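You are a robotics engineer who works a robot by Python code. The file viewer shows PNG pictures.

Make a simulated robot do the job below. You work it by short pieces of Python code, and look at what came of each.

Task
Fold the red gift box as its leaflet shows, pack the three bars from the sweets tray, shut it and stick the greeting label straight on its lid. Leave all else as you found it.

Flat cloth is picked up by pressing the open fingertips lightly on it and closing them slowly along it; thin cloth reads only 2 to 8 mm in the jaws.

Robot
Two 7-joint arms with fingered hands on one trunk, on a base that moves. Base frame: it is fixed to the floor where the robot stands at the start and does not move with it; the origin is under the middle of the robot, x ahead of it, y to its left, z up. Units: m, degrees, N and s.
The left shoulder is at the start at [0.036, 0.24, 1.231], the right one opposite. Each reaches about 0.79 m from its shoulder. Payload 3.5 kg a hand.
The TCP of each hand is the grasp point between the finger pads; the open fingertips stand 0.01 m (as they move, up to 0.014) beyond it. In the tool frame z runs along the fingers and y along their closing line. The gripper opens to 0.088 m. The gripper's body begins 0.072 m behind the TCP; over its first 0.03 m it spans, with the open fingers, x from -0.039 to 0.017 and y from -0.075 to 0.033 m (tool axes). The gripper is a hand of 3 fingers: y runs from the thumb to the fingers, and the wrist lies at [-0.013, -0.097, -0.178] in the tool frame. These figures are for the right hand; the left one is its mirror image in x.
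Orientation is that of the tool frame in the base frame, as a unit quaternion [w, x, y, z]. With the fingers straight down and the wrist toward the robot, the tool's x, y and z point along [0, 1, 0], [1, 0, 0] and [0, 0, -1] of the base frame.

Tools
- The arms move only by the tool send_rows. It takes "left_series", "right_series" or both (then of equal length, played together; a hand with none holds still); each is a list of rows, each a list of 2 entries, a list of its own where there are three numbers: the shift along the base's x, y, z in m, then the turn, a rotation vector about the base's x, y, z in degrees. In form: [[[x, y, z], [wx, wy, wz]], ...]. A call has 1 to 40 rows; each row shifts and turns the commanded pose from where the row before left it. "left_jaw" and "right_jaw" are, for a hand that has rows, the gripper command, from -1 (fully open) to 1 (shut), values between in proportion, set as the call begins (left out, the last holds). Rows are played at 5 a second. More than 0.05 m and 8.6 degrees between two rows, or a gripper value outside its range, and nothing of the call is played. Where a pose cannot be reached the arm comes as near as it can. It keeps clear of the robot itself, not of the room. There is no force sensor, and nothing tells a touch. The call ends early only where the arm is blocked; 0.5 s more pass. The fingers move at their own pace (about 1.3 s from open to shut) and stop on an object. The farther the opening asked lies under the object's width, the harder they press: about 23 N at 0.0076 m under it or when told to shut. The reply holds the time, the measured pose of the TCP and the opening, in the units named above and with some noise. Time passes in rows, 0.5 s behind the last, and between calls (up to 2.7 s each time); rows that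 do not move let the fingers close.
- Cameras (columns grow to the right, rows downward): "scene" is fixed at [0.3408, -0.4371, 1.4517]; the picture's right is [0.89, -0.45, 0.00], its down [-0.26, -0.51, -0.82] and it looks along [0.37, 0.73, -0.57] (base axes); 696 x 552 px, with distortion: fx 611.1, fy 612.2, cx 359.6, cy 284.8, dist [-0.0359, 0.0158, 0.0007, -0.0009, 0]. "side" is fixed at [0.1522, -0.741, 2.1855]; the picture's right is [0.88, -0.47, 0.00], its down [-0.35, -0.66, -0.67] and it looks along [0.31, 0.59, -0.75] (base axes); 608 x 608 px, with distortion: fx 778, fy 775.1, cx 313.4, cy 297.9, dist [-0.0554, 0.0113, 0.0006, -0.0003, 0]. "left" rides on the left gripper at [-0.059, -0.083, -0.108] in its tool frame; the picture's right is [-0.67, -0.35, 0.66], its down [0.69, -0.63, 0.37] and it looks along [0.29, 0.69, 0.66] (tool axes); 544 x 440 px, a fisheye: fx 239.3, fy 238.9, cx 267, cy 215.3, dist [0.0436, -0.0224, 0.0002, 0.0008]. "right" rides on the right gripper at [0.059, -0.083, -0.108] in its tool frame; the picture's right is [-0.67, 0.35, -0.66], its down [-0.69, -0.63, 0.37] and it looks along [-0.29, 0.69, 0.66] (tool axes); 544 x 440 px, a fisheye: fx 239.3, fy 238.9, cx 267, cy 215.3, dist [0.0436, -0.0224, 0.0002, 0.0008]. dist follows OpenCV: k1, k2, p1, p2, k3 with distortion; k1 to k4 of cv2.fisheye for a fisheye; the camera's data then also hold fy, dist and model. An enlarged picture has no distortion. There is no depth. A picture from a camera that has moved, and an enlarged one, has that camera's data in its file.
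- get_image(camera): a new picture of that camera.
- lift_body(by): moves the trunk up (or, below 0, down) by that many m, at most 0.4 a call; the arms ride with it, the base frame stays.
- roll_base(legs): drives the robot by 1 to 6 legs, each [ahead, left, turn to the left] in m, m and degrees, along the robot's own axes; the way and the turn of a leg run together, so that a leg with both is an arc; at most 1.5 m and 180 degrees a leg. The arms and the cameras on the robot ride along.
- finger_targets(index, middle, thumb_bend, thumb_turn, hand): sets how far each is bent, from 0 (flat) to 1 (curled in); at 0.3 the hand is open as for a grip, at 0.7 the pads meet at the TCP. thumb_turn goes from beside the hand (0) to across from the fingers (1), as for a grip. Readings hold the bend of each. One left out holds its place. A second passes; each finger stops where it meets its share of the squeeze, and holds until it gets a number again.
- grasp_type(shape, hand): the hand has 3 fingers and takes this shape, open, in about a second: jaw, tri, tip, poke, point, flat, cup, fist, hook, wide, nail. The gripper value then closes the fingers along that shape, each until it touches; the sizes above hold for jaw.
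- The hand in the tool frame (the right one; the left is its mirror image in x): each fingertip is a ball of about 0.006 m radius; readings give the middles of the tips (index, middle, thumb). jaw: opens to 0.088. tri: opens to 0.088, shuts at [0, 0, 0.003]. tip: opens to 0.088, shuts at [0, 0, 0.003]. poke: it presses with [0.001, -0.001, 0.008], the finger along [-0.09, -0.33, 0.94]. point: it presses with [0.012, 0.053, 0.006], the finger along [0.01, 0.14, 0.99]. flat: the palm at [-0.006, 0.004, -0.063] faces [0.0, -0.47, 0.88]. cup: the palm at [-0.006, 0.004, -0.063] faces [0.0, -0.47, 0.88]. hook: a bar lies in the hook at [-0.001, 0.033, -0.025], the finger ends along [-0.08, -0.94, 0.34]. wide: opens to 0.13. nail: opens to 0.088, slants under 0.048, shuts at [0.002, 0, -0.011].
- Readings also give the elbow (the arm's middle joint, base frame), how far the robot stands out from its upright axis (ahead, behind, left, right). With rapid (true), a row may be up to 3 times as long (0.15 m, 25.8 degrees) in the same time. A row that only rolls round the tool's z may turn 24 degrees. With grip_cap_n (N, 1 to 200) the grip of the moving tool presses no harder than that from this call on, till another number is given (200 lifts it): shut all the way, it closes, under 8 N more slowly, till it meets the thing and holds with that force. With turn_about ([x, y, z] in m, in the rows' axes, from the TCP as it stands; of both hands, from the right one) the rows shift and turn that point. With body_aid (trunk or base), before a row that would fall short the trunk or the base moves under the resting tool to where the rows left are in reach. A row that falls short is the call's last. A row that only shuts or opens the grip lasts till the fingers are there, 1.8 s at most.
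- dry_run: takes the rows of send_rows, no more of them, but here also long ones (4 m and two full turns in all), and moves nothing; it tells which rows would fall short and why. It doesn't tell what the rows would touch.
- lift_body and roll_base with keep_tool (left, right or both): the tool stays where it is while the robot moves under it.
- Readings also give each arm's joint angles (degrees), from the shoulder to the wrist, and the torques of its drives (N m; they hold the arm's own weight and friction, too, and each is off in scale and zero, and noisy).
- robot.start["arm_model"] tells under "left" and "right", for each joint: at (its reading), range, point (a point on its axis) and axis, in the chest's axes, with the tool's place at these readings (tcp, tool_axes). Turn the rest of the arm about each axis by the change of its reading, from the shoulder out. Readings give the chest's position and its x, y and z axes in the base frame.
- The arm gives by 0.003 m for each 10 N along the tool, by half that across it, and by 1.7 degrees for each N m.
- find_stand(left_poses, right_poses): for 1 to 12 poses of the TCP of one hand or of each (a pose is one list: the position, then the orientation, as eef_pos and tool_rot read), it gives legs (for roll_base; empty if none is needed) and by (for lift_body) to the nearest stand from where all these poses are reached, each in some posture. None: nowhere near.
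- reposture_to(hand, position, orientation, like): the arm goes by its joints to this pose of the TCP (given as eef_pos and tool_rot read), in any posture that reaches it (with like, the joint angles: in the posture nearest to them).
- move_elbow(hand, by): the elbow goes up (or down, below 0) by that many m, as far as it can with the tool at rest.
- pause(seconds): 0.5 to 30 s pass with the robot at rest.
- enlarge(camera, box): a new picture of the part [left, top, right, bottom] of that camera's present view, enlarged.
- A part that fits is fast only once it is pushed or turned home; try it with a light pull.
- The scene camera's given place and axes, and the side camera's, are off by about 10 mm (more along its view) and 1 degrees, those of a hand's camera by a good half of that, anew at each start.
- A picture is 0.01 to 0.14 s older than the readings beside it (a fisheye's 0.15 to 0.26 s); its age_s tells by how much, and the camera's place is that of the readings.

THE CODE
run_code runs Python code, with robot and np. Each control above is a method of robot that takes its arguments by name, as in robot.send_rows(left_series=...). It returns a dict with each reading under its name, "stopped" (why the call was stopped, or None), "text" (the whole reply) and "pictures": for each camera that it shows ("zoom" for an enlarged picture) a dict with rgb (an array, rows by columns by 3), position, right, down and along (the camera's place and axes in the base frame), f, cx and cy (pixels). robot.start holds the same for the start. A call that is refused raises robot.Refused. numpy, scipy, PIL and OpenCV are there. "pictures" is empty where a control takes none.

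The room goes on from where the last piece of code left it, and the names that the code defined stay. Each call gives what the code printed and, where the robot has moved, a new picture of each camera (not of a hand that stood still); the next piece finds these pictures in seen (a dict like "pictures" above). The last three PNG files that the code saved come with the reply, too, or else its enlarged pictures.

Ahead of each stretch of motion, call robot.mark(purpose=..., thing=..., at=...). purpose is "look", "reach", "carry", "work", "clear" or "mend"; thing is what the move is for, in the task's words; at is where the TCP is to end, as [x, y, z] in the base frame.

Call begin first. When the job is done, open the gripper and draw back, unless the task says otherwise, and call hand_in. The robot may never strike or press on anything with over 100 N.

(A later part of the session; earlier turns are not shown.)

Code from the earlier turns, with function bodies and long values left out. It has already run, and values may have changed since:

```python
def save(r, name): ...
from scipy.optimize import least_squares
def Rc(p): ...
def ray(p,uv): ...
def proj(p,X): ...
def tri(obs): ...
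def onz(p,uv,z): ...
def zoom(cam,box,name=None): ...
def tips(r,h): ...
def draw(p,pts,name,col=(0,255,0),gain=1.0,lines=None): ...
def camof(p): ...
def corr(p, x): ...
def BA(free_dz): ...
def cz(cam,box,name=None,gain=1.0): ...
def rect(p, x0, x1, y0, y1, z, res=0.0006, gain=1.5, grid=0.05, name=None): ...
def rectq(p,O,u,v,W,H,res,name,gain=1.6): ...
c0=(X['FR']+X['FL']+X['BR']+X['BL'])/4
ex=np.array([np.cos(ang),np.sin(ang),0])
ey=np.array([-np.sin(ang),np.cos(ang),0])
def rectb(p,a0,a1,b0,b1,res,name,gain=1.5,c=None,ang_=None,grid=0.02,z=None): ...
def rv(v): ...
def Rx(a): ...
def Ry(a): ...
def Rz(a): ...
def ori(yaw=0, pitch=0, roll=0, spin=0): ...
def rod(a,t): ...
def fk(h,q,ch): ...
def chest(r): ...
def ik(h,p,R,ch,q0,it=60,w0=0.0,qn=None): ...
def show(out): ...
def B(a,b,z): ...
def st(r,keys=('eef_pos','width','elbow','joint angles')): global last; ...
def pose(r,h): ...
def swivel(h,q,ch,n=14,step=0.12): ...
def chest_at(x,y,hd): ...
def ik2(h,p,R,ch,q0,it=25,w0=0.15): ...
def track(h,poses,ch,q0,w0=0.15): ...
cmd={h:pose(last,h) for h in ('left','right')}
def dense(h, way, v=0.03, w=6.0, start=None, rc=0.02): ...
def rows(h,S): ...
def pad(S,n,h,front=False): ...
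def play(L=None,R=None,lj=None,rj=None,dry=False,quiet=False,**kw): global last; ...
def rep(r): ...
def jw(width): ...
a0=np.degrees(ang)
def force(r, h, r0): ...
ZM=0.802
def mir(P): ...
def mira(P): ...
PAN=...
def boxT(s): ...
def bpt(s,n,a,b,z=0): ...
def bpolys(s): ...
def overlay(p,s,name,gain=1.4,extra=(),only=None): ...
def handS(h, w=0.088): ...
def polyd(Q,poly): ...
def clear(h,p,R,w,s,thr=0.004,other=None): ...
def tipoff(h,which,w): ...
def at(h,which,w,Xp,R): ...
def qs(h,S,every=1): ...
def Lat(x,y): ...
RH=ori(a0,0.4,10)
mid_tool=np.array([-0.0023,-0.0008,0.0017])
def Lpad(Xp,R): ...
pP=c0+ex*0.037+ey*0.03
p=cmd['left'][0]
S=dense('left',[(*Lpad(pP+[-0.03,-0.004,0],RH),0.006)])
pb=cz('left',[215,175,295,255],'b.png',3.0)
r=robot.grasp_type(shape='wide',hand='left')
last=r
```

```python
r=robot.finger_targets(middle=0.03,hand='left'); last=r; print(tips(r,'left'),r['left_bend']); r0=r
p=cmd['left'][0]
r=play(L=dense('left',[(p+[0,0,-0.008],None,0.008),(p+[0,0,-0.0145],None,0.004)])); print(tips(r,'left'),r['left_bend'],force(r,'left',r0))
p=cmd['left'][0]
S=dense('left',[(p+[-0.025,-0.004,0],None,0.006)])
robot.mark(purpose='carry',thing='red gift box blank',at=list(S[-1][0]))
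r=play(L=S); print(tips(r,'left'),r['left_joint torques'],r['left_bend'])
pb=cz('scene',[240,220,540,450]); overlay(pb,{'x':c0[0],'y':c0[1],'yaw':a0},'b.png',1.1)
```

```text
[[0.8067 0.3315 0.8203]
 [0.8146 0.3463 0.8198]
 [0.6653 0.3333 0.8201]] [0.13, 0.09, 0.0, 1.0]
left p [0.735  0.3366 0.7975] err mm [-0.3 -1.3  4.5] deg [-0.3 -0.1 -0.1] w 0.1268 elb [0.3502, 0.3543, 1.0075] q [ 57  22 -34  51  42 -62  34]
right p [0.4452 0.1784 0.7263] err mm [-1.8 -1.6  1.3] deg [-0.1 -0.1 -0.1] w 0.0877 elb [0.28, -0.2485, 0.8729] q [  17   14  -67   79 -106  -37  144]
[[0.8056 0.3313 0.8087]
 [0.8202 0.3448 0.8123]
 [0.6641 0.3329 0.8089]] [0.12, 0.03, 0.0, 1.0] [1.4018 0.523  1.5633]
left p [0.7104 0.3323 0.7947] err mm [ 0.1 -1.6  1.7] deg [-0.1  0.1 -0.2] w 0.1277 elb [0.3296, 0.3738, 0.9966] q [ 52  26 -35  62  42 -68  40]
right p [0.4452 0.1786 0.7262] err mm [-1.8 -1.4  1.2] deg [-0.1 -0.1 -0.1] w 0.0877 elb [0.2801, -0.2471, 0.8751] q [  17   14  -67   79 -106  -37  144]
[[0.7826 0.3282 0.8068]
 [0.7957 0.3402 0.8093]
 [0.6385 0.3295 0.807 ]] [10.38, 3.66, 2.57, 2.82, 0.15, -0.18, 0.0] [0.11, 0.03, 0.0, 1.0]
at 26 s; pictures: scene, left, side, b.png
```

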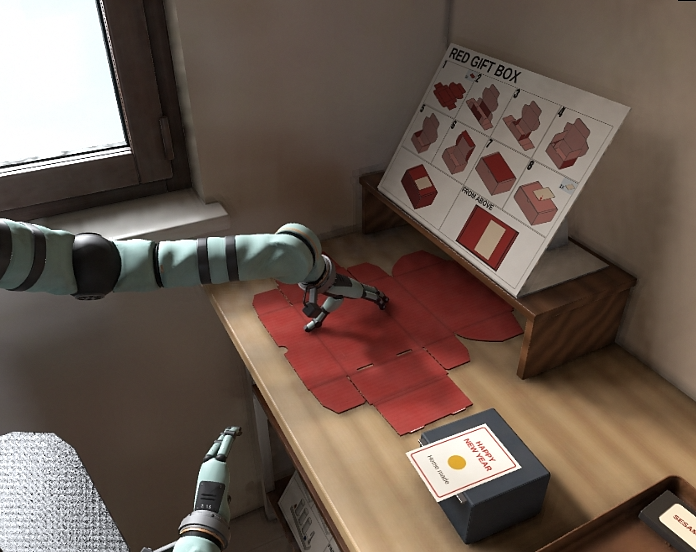

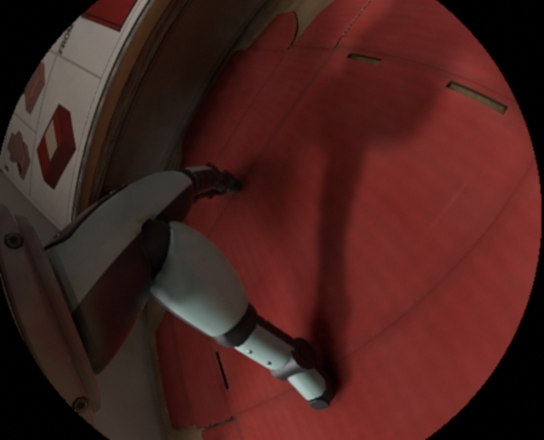

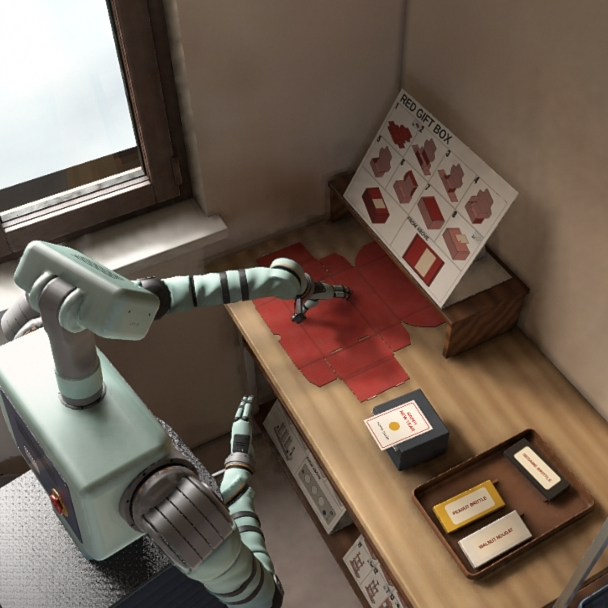

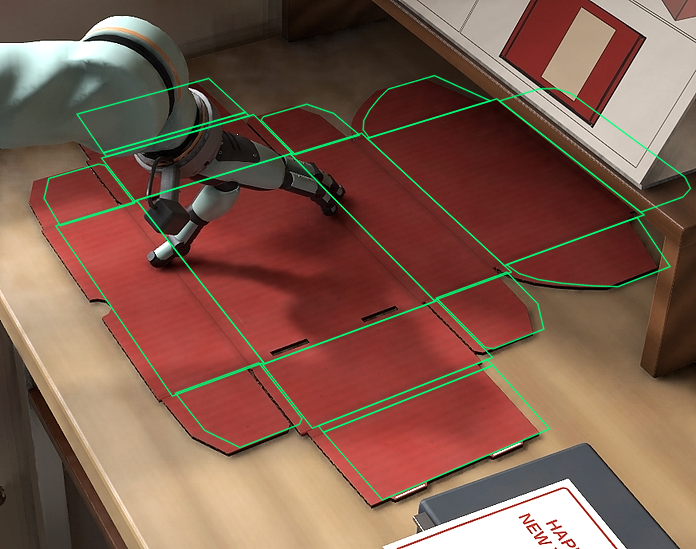

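```python
p=cmd['left'][0]
S=dense('left',[(p+[-0.001,0,-0.003],None,0.002),(p+[-0.04,-0.008,-0.003],None,0.006)])
robot.mark(purpose='carry',thing='red gift box blank',at=list(S[-1][0]))
r=play(L=S); print(tips(r,'left'),r['left_joint torques'],r['left_bend'])
pb=cz('scene',[220,230,520,460]); overlay(pb,{'x':c0[0]-0.054,'y':c0[1]-0.01,'yaw':a0},'b.png',1.1)
```

```text
left p [0.6717 0.3248 0.7944] err mm [ 1.4 -1.1  4.4] deg [-0.3  0.3 -0.2] w 0.1287 elb [0.2988, 0.3966, 0.9723] q [ 45  28 -34  76  41 -75  46]
right p [0.4453 0.1784 0.7262] err mm [-1.7 -1.6  1.2] deg [-0.1 -0.1 -0.1] w 0.0877 elb [0.2801, -0.2471, 0.8751] q [  17   14  -67   79 -106  -37  144]
[[0.7441 0.3195 0.8081]
 [0.757  0.3328 0.8087]
 [0.5998 0.322  0.8069]] [8.04, 3.78, 2.13, 1.85, 0.12, -0.18, 0.04] [0.1, 0.03, 0.0, 1.0]
at 28 s; pictures: scene, left, side, b.png
```

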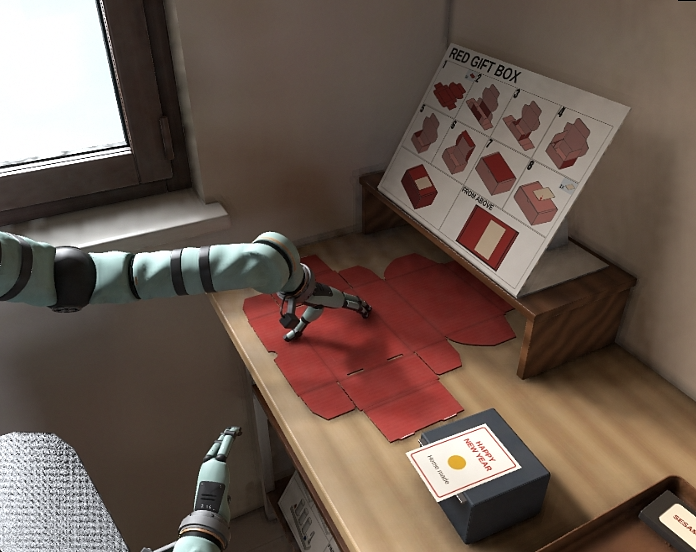

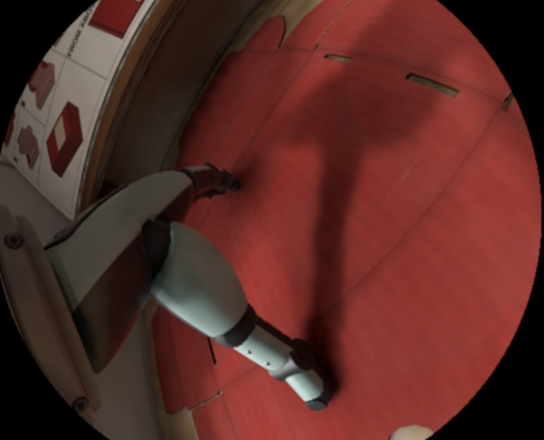

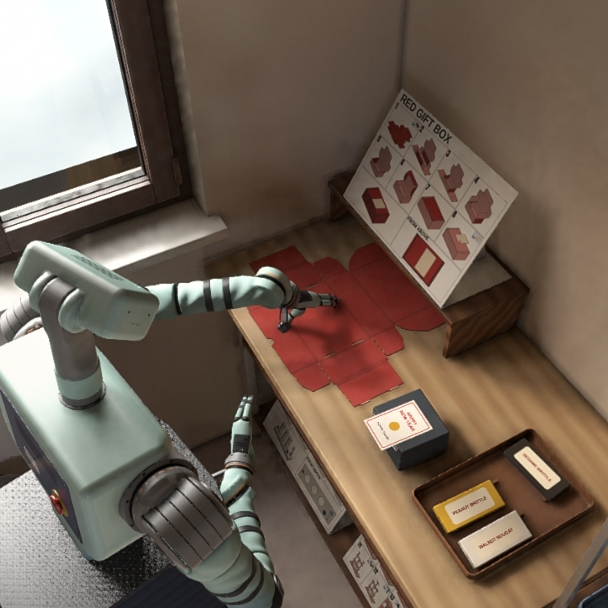

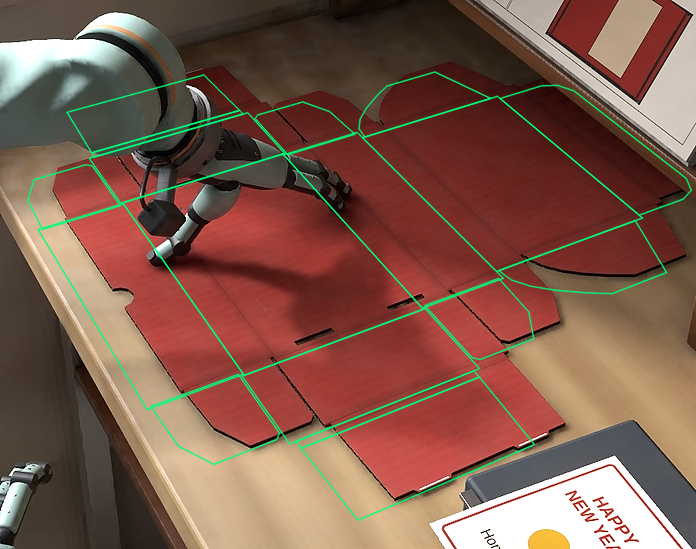

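```python
p=cmd['left'][0].copy(); zP=p[2]
S=dense('left',[(p+[-0.052,-0.02,0],None,0.008),(p+[-0.045,-0.018,0.018],None,0.012),([0.745,0.345,zP+0.018],None,0.03),([0.755,0.348,zP+0.006],None,0.012),([0.754,0.348,zP],None,0.004),([0.66,0.313,zP],None,0.008)])
qs('left',S,100)
robot.mark(purpose='carry',thing='red gift box blank',at=list(S[-1][0]))
r=play(L=S); print(tips(r,'left'),r['left_joint torques'],r['left_bend'])
pb=cz('scene',[200,240,500,480]); overlay(pb,{'x':0.64,'y':0.281,'yaw':a0},'b.png',1.1)
```

```text
28 [0.66  0.313 0.79 ] [ 43  28 -34  78  39 -76  47] err 0.000 0 elb [0.29 0.39 0.96] wr [0.56 0.29 0.97]
left p [0.6616 0.3121 0.7945] err mm [ 1.6 -0.9  4.5] deg [-0.2  0.  -0.2] w 0.1285 elb [0.292, 0.3936, 0.9655] q [ 44  28 -34  80  40 -78  49]
right p [0.4452 0.1785 0.7263] err mm [-1.8 -1.5  1.3] deg [-0.1 -0.1  0. ] w 0.0877 elb [0.2796, -0.2478, 0.873] q [  17   14  -67   79 -106  -37  144]
[[0.7335 0.3078 0.8064]
 [0.7469 0.32   0.8092]
 [0.5897 0.3093 0.8067]] [8.45, 2.21, 2.31, 2.22, 0.47, -0.12, 0.01] [0.11, 0.03, 0.0, 1.0]
at 34 s; pictures: scene, left, side, b.png
```

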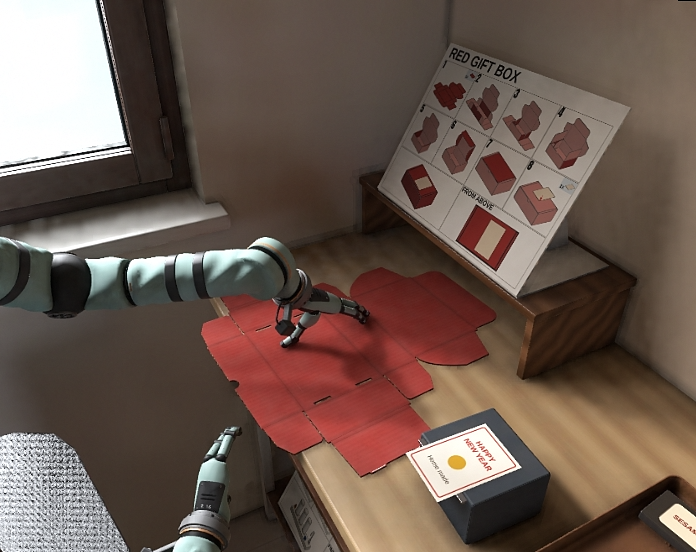

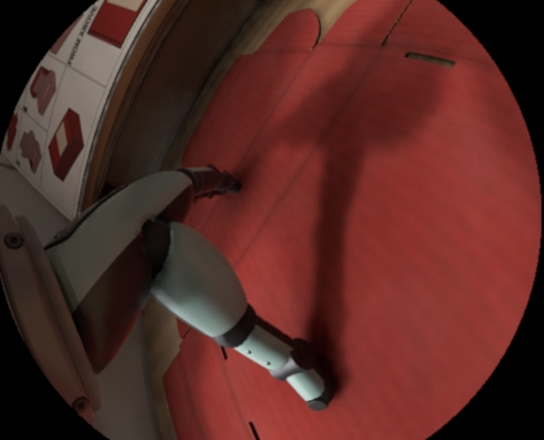

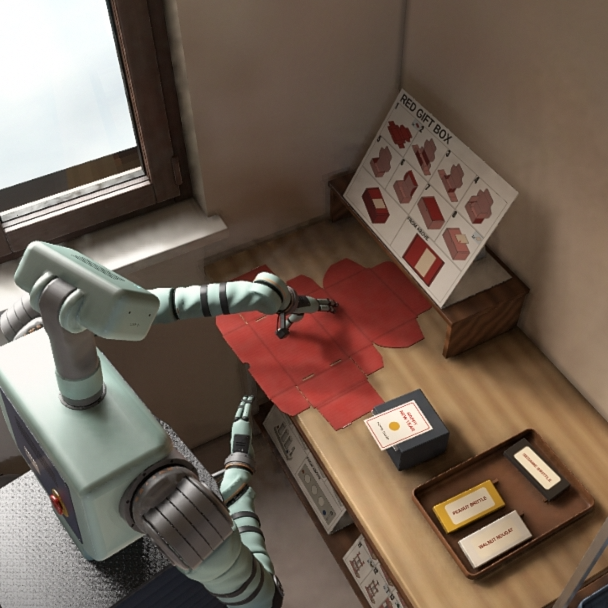

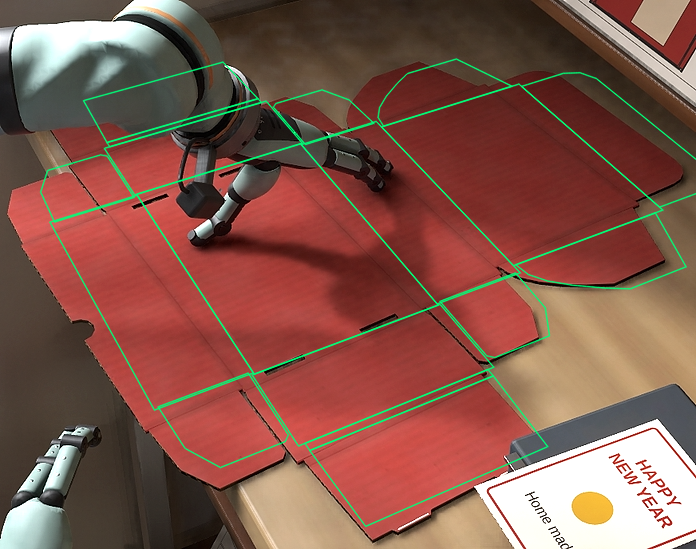

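```python
def fit(s,keys,obs,prior=None):
    sc=np.array([0.001 if k in 'xyz' else 1.0 for k in keys])
    def mk(v): return dict(s,**{k:float(x) for k,x in zip(keys,v*sc)})
    v0=np.array([s.get(k,ZM if k=='z' else 0) for k in keys])/sc
    def res(v):
        ss=mk(v); T=boxT(ss); out=[]
        for p,n,abz,uv in obs:
            abz=list(abz)+[0]*(3-len(abz)); out+=list(proj(p,T[n][0]@np.array(abz)/1000+T[n][1])-uv)
        return np.r_[out,(v-v0)*0.01]
    r_=least_squares(res,v0,loss='soft_l1',f_scale=2); ss=mk(r_.x)
    print({k:round(ss[k],4 if k in 'xyz' else 1) for k in keys},'res',np.round(r_.fun[:2*len(obs)],0).astype(int)); return ss
bs=fit({'x':0.61,'y':0.28,'yaw':5},['x','y','yaw'],[(pb,'floor',(-36.5,-100.5,1.4),(285,365)),(pb,'floor',(36.5,-100.5,1.4),(378,322)),(pb,'floor',(-36.5,100.5,1.4),(150,201)),(pb,'iR',(-63,-247.5,1.4),(373,540)),(pb,'dR',(244,-156,1.4),(664,259))])
overlay(pb,bs,'b.png',1.1); print(bpolys(bs)['iR'],bpolys(bs)['front'])
```

```text
{'x': 0.62, 'y': 0.2734, 'yaw': 5.9} res [-1  0  0  0  0  2  0 -1  1  0]
[[0.5729 0.0861 0.802 ]
 [0.5827 0.0207 0.802 ]
 [0.708  0.0336 0.802 ]
 [0.7042 0.0996 0.802 ]] [[0.5622 0.1612 0.802 ]
 [0.5406 0.3715 0.802 ]
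 [0.473  0.3645 0.802 ]
 [0.4946 0.1542 0.802 ]]
at 34 s; pictures: b.png
```

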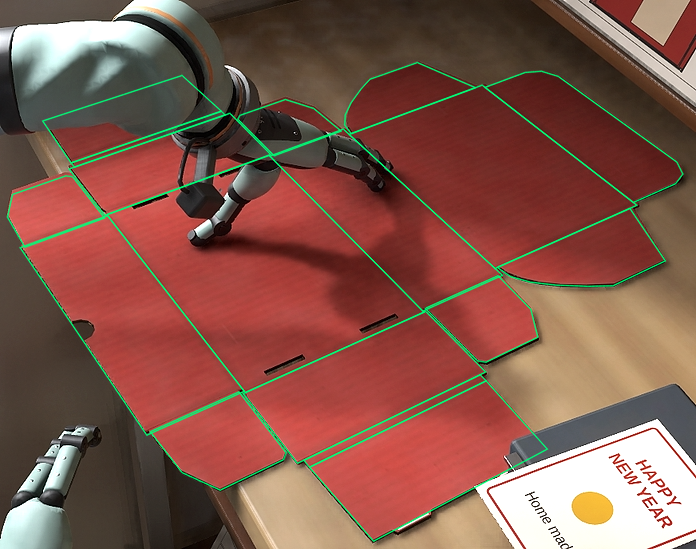

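```python
off={'left':np.array([1.1,-1.1,1.4])/1000,'right':np.array([-1.6,-1.4,1.3])/1000}   # measured minus commanded in free air
for h in off: cmd[h]=(cmd[h][0]+off[h],cmd[h][1])
def mind(h,p,R,w,s,names,parts=None):
    Cc,rr,nn=handS(h,w); Wd=R.apply(Cc)+p; T=boxT(s); m=np.ones(len(rr),bool) if parts is None else np.isin(nn,parts); best=9
    for n in names: best=min(best,(polyd((Wd[m]-T[n][1])@T[n][0],PAN[n][3])-rr[m]-0.00135).min())
    return best
def touch(h,which,w,s,n,a,b,R,names=None,gap=0.0):
    # pose with this fingertip against the outer face at (a,b), backed off along the normal until nothing cuts the card
    for d in np.arange(7.35,45,0.5):
        p,_=at(h,which,w,bpt(s,n,a,b,-d),R)
        if mind(h,p,R,w,s,names or [n])>gap-0.0004: break
    return (p,R)
RF=ori(58,55)
way=[]
for th in [-8,0,15,30,45,60,75,90,102,114]:
    s=dict(bs,front=th); p,R=touch('right','middle',0.088,s,'front',-69-52,-65,RF,['front','eFR']); way.append((p,R,0.012))
    print(th,np.round(p,3),clear('right',p,R,0.088,s,thr=0.008,other=(cmd['left'][0],ori(a0),0.088)))
SR=dense('right',way)
pl_,Rl_=cmd['left']; piv=np.array([pl_[0],0.3085,0.807])
Rn=Rx(-8)
SL=dense('left',[(piv+Rn.apply(pl_-piv),Rn*Rl_)],w=2)
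print(clear('left',SL[-1][0]+[0,0,0.003],SL[-1][1],0.088,dict(bs,front=114),thr=0.015))
play(L=SL,R=SR,dry=True);
```

```text
-8 [0.488 0.175 0.72 ] {'middle-front': 0, 'middle-eFR': 3, 'middle-table': 6}
0 [0.482 0.175 0.729] {'middle-front': 0, 'middle-eFR': 6}
15 [0.477 0.174 0.752] {'middle-front': 0}
30 [0.48  0.174 0.774] {'middle-front': 0}
45 [0.489 0.175 0.791] {'middle-front': 0}
60 [0.501 0.177 0.803] {'middle-front': 0}
75 [0.513 0.178 0.811] {'middle-front': 0}
90 [0.527 0.179 0.815] {'middle-front': 0, 'thumb-table': 2, 'HANDS middle-cam': 48}
102 [0.537 0.18  0.815] {'middle-front': 0, 'thumb-table': -7, 'HANDS index-cam': 43}
114 [0.548 0.181 0.813] {'middle-front': 0, 'thumb-table': -10, 'HANDS index-cam': 40}
{'index-floor': 10, 'thumb-floor': -7, 'index-back': -7, 'middle-back': -8, 'index-table': -7, 'middle-table': -7, 'thumb-table': -7}
16 rows; every row is in reach
left fingertips at the last pose, as now bent (base frame): [[0.732, 0.306, 0.804], [0.746, 0.32, 0.805], [0.589, 0.307, 0.804]]
right fingertips at the last pose, as now bent (base frame): [[0.56, 0.21, 0.852], [0.572, 0.204, 0.852], [0.533, 0.158, 0.772]]
at 34 s; pictures: scene, side
```

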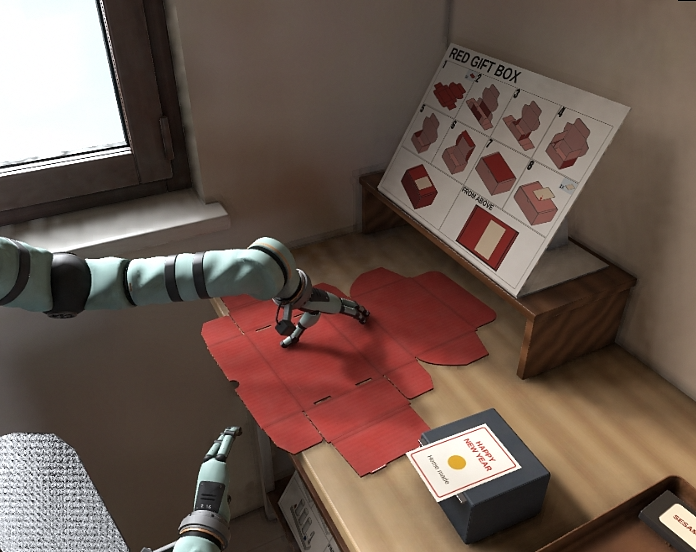

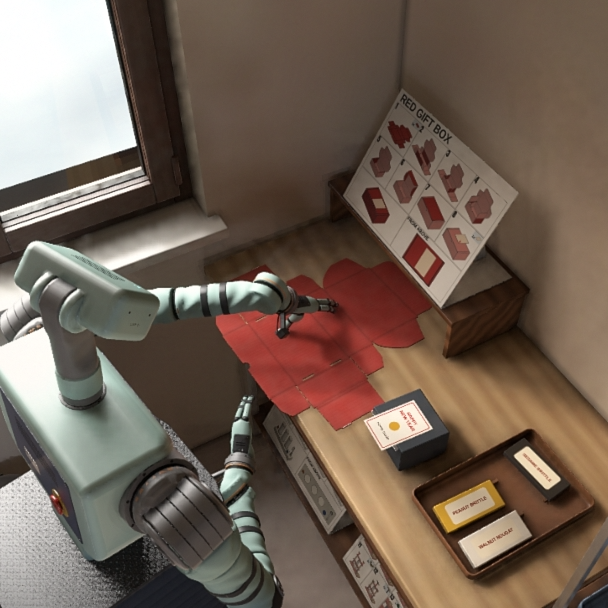

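```python
wR=0.036
way=[]
for th,RF in [(-12,ori(58,60)),(0,ori(58,62)),(15,ori(58,62)),(30,ori(56,62)),(45,ori(54,60)),(60,ori(52,58)),(75,ori(50,56)),(90,ori(48,55)),(102,ori(48,55)),(114,ori(48,55))]:
    s=dict(bs,front=th); p,R=touch('right','middle',wR,s,'front',-69-53,-65,RF,['front','eFR']); way.append((p,R,0.012))
    print(th,np.round(p,3),clear('right',p,R,wR,s,thr=0.008,other=(SL[-1][0],SL[-1][1],0.088)))
SR=dense('right',[(cmd['right'][0]+[0.012,0.005,0.004],None,0.005)]+way)
play(L=SL,R=SR,dry=True);
```

```text
-12 [0.5   0.19  0.728] {'index-front': 7, 'middle-front': -7, 'middle-eFR': -2, 'middle-table': 3}
0 [0.49  0.189 0.737] {'middle-front': 0, 'middle-eFR': 6}
15 [0.482 0.188 0.759] {'middle-front': 0}
30 [0.485 0.189 0.787] {'middle-front': 0}
45 [0.493 0.19  0.808] {'middle-front': 0}
60 [0.504 0.191 0.823] {'middle-front': 0}
75 [0.519 0.193 0.833] {'middle-front': 0, 'thumb-table': 8, 'HANDS middle-cam': 47}
90 [0.533 0.195 0.837] {'middle-front': 0, 'HANDS middle-cam': 36}
102 [0.544 0.196 0.837] {'middle-front': 0, 'HANDS middle-cam': 30}
114 [0.555 0.197 0.835] {'middle-front': 0, 'thumb-table': 7, 'HANDS middle-cam': 27}
20 rows; every row is in reach
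left fingertips at the last pose, as now bent (base frame): [[0.732, 0.306, 0.804], [0.746, 0.32, 0.805], [0.589, 0.307, 0.804]]
right fingertips at the last pose, as now bent (base frame): [[0.571, 0.223, 0.875], [0.583, 0.215, 0.875], [0.536, 0.177, 0.794]]
at 34 s; pictures: scene, side
```

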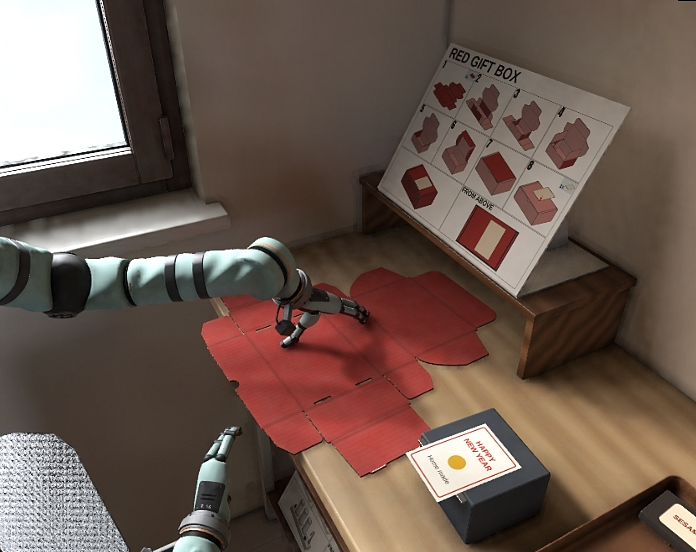

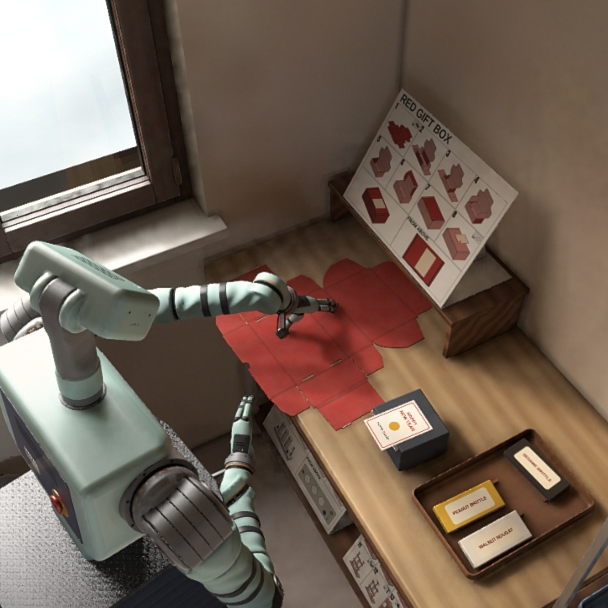

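```python
SR=dense('right',[(cmd['right'][0]+[0.012,0.004,0.004],None,0.005),([0.48,0.188,0.738],way[1][1],0.012)]+way[2:])
robot.mark(purpose='work',thing='front wall of the red gift box',at=list(SR[-1][0]))
r=play(L=SL,R=SR,rj=jw(wR)); print(tips(r,'left'),tips(r,'right'),r['right_fingertips'])
pb=cz('scene',[200,260,460,480]); overlay(pb,dict(bs,front=114),'b.png',1.2)
pa=cz('side',[200,260,400,460]); overlay(pa,dict(bs,front=114),'a.png',1.2)
```

```text
left p [0.659  0.3081 0.7945] err mm [-2.1 -1.6  3.4] deg [ 0.  -0.1  0.3] w 0.1285 elb [0.285, 0.3968, 0.9657] q [ 42  29 -32  79  46 -74  46]
right p [0.5538 0.1976 0.8363] err mm [-1.4  0.5  1. ] deg [ 0.  -0.   0.4] w 0.0376 elb [0.292, -0.2103, 0.8728] q [ 19   8 -45  90 -71 -16  92]
[[0.7309 0.3061 0.807 ]
 [0.7443 0.3201 0.8085]
 [0.5883 0.3052 0.8067]] [[0.5602 0.2129 0.8546]
 [0.5723 0.2039 0.8552]
 [0.5454 0.1879 0.8146]] [[0.0054, 0.024, 0.0024], [-0.0096, 0.0252, 0.0031], [-0.0001, -0.0251, 0.0019]]
at 38 s; pictures: scene, right, left, side, b.png, a.png
```

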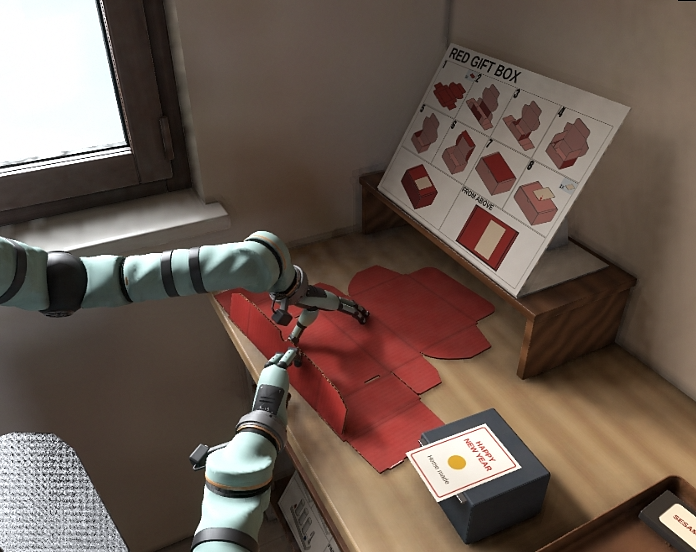

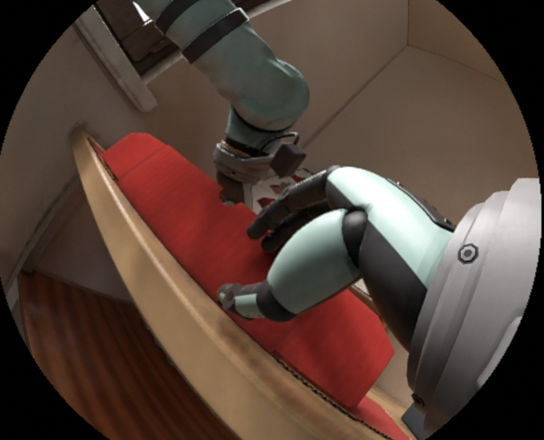

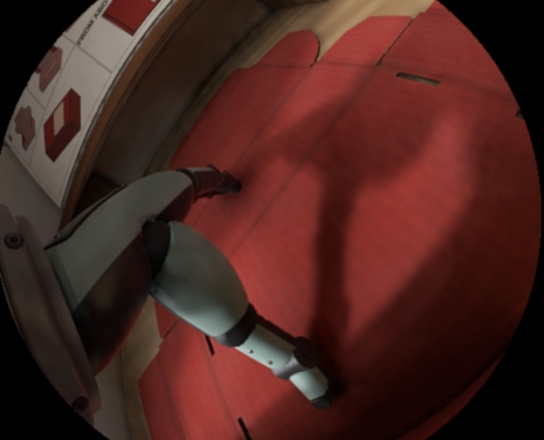

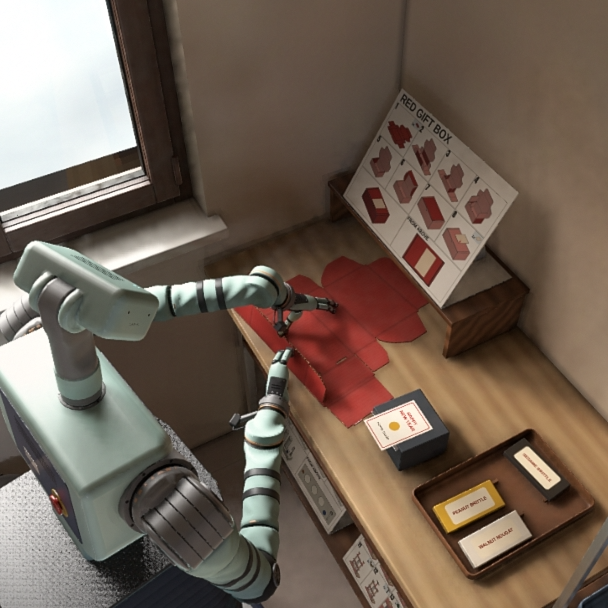

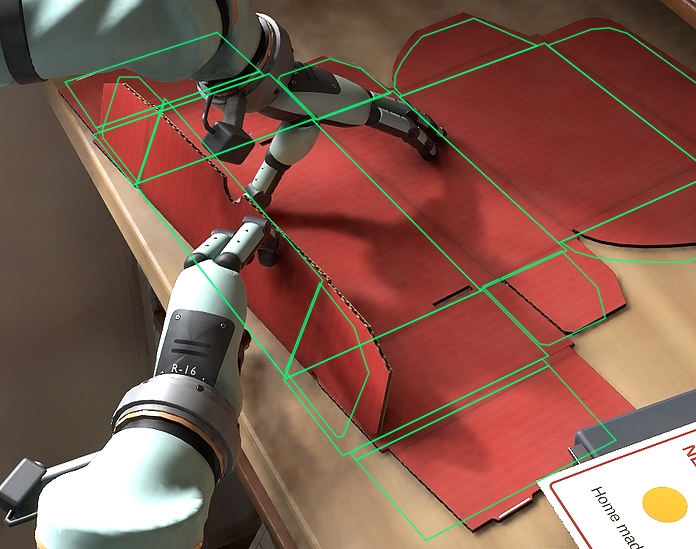

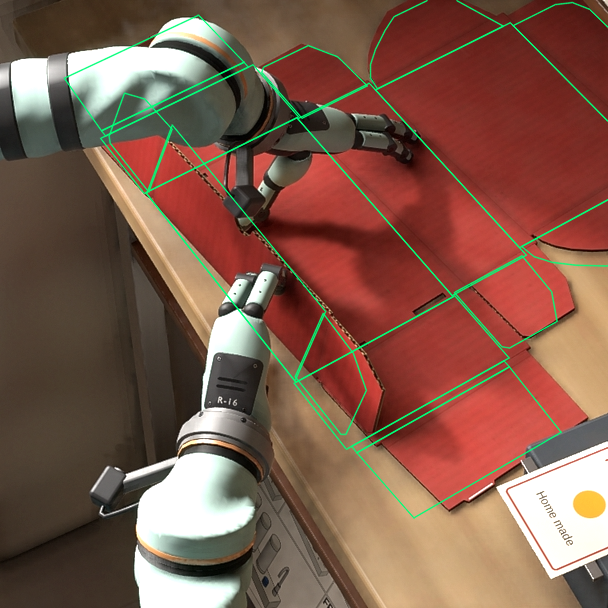

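```python
bs=fit(dict(bs,front=105),['x','y','yaw','front'],[(pb,'floor',(36.5,-100.5,1.4),(452,297)),(pb,'iR',(-63,-247.5,1.4),(473,530)),(pb,'eBR',(119,-168,1.4),(624,302)),(pb,'dL',(244,156,1.4),(463,12)),(pb,'eFR',(-119,-168,0),(390,372)),(pb,'eFL',(-119,168,0),(104,85)),(pb,'eFL',(-132,144,0),(123,82)),(pa,'eFR',(-119,-168,0),(382,390)),(pa,'iR',(-63,-247.5,1.4),(450,510)),(pa,'iR',(63,-247.5,1.4),(586,416))])
overlay(pb,bs,'b.png',1.2); overlay(pa,bs,'a.png',1.2); print(bpolys(bs)['iR'])
```

```text
{'x': 0.6277, 'y': 0.269, 'yaw': 9.6, 'front': 101.8} res [ 0 -1 -1  0  1  0 -1  0 -1  0  1  0  0  3  1  0 -1 -1  2  0]
[[0.5929 0.079  0.802 ]
 [0.6069 0.0145 0.802 ]
 [0.7311 0.0355 0.802 ]
 [0.7231 0.1011 0.802 ]]
at 38 s; pictures: b.png, a.png
```

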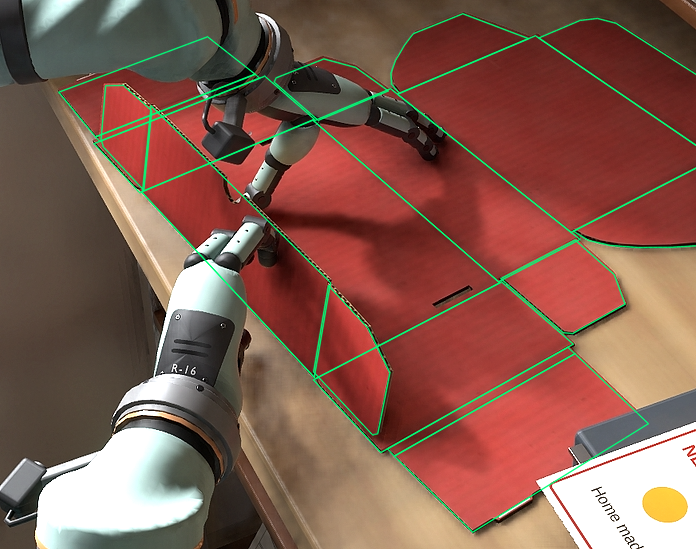

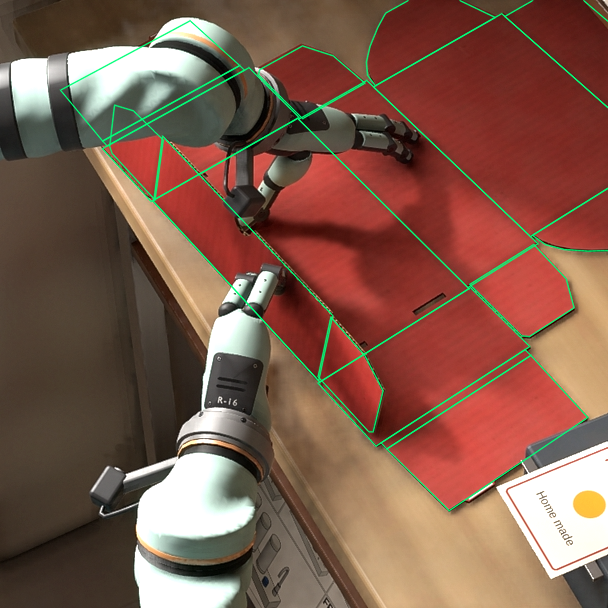

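```python
p,R=cmd['right']
SR=dense('right',[(p+[-0.032,-0.008,0.002],None,0.01)])
robot.mark(purpose='clear',thing='front wall of the red gift box',at=list(SR[-1][0]))
r=play(R=SR)
pb=cz('scene',[200,260,460,480]); overlay(pb,dict(bs,front=90),'b.png',1.2)
pa=cz('side',[200,260,400,460]); overlay(pa,dict(bs,front=90),'a.png',1.2)
```

```text
left p [0.6592 0.3081 0.7945] err mm [-1.9 -1.6  3.4] deg [ 0.  -0.1  0.3] w 0.1285 elb [0.285, 0.3968, 0.9657] q [ 42  29 -32  79  46 -74  46]
right p [0.5232 0.1891 0.8372] err mm [ 0.   0.  -0.1] deg [-0.2  0.1  0.4] w 0.036 elb [0.269, -0.2255, 0.8707] q [ 14   9 -48  96 -67 -19  87]
at 39 s; pictures: scene, right, side, b.png, a.png
```

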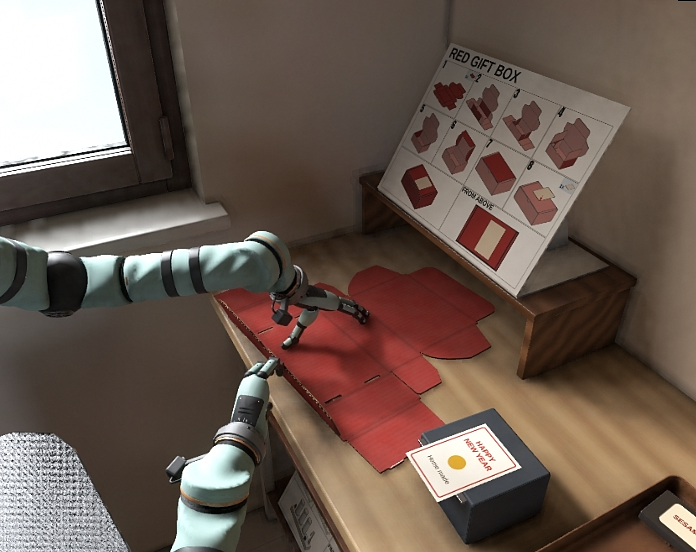

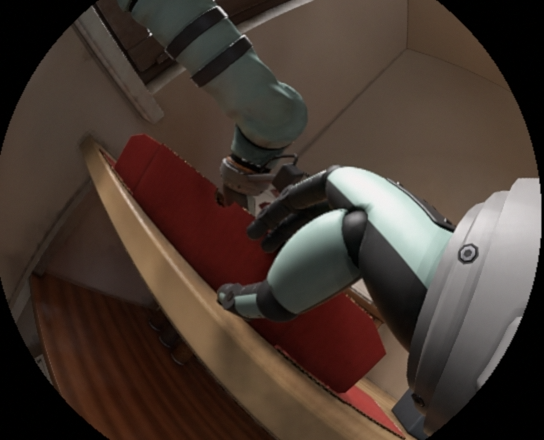

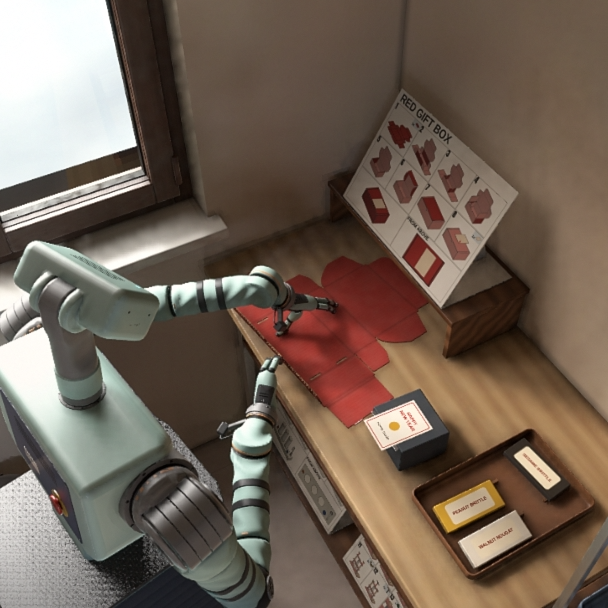

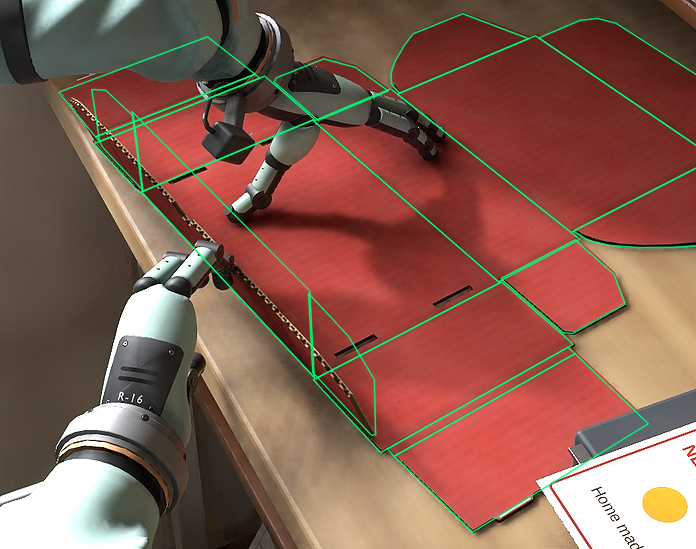

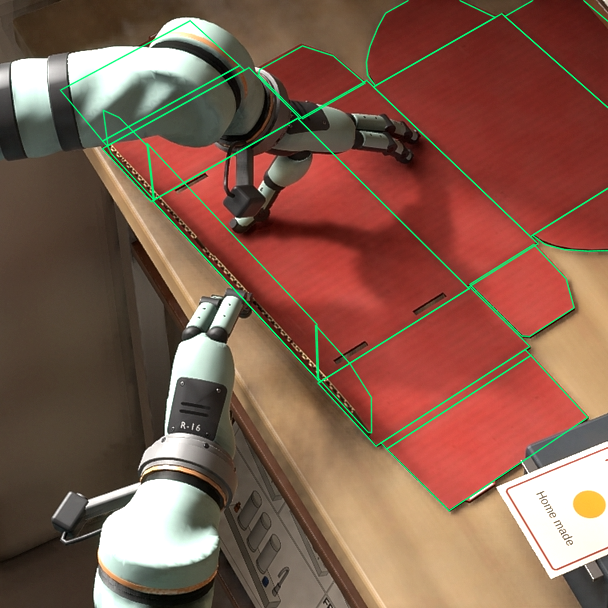

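```python
bs=fit(dict(bs,front=70),['front'],[(pb,'eFR',(-119,-168,0),(374,434)),(pb,'eFL',(-119,168,0),(69,100))][1:]+[(pb,'eFR',(-132,-144,0),(350,398)),(pb,'eFL',(-132,144,0),(77,99))])
print(clear('right',*pose(last,'right'),0.036,bs,thr=0.01))
pc=cz('scene',[240,340,310,400]); overlay(pc,bs,'b.png',1.8)
pd=cz('right',[200,180,320,290]); overlay(pd,bs,'a.png',2.5)
```

```text
{'front': 71.3} res [  1   0 -33 -42   1   5]
{'middle-front': 2, 'thumb-table': 10}
at 39 s; pictures: b.png, a.png
```

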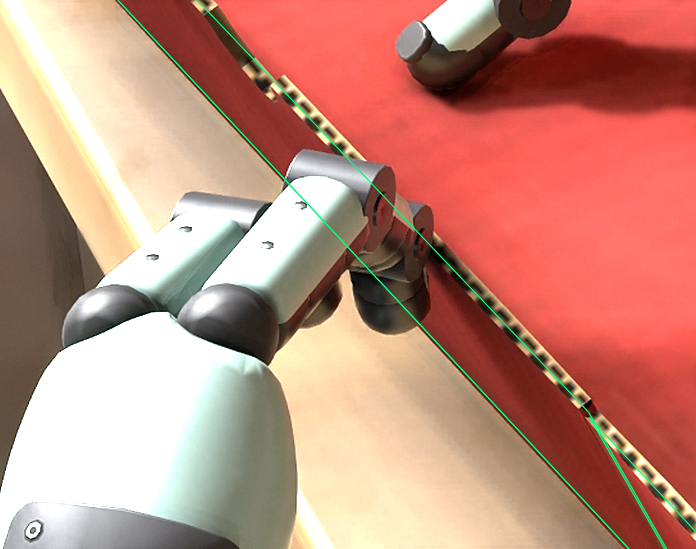

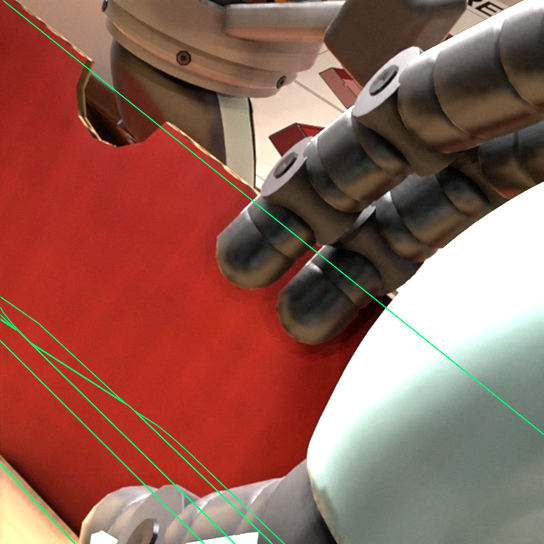

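```python
p,R=cmd['right']
SR=dense('right',[(p+[-0.028,-0.006,-0.008],None,0.01)])
robot.mark(purpose='clear',thing='front wall of the red gift box',at=list(SR[-1][0]))
r=play(R=SR)
pb=cz('scene',[190,270,400,480]); overlay(pb,dict(bs,front=60),'b.png',1.2,only=['front','eFR','eFL','floor'])
pa=cz('side',[200,280,370,450]); overlay(pa,dict(bs,front=60),'a.png',1.2,only=['front','eFR','eFL','floor'])
```

```text
left p [0.6592 0.3081 0.7944] err mm [-1.9 -1.6  3.3] deg [ 0.  -0.1  0.3] w 0.1285 elb [0.285, 0.3968, 0.9657] q [ 42  29 -32  79  46 -74  46]
right p [0.4959 0.1842 0.8292] err mm [ 0.7  1.1 -0.1] deg [-0.1 -0.   0.2] w 0.0366 elb [0.2454, -0.2364, 0.8673] q [ 10   9 -50  98 -74 -19  90]
at 40 s; pictures: scene, right, side, b.png, a.png
```

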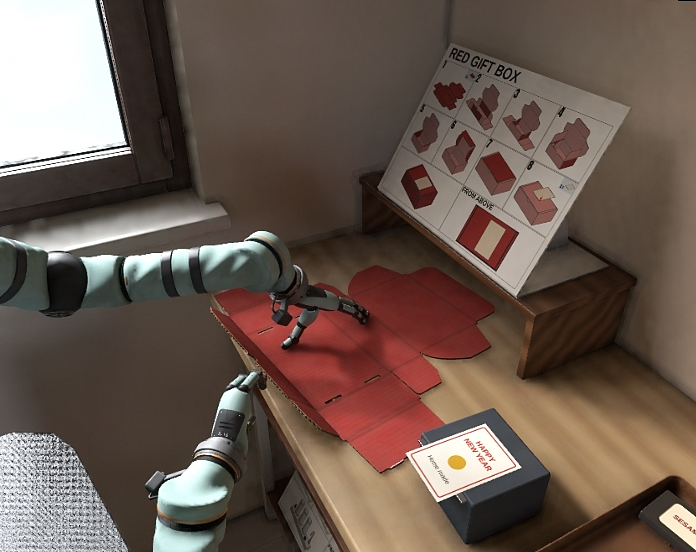

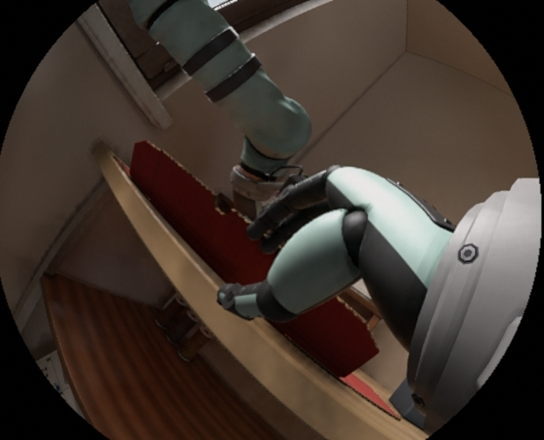

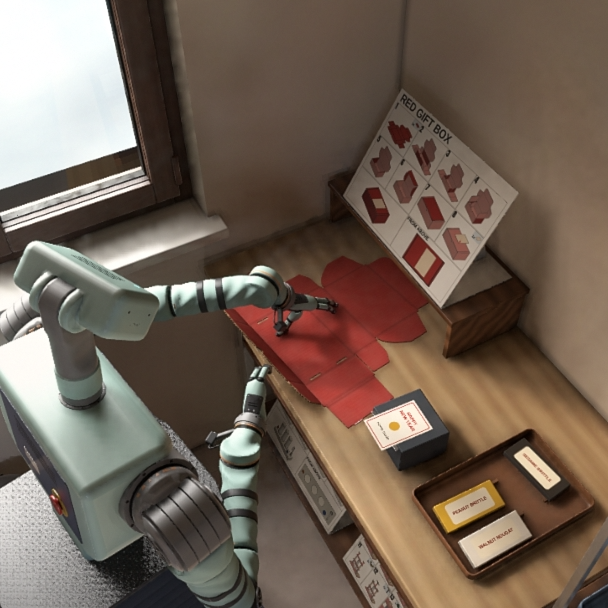

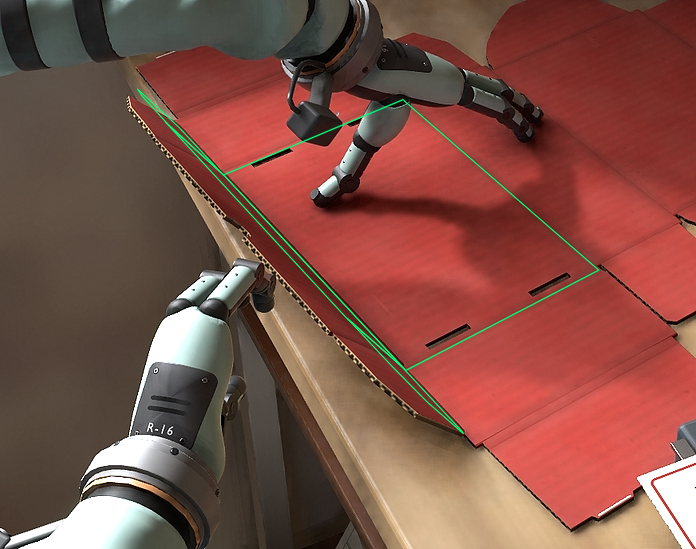

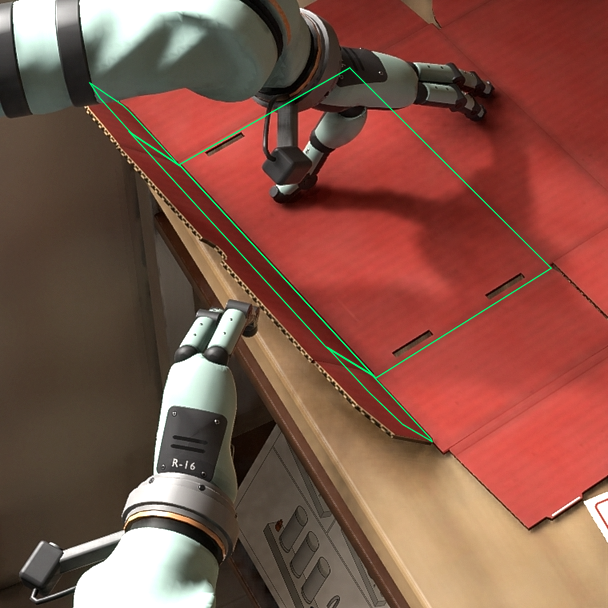

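```python
bs=fit(dict(bs,front=50),['front'],[(pb,'eFR',(-119,-168,0),(416,419)),(pb,'eFL',(-119,168,0),(128,97)),(pa,'eFR',(-119,-168,0),(394,437))])
print(clear('right',*pose(last,'right'),0.036,bs,thr=0.015))
pc=cz('scene',[225,350,295,410]); overlay(pc,bs,'b.png',1.8)
pc=cz('side',[240,350,290,400]); overlay(pc,bs,'a.png',1.8)
```

```text
{'front': 49.7} res [-1 -4  0  2 -2 -2]
{'index-front': 15, 'middle-front': 6}
at 40 s; pictures: b.png, a.png
```

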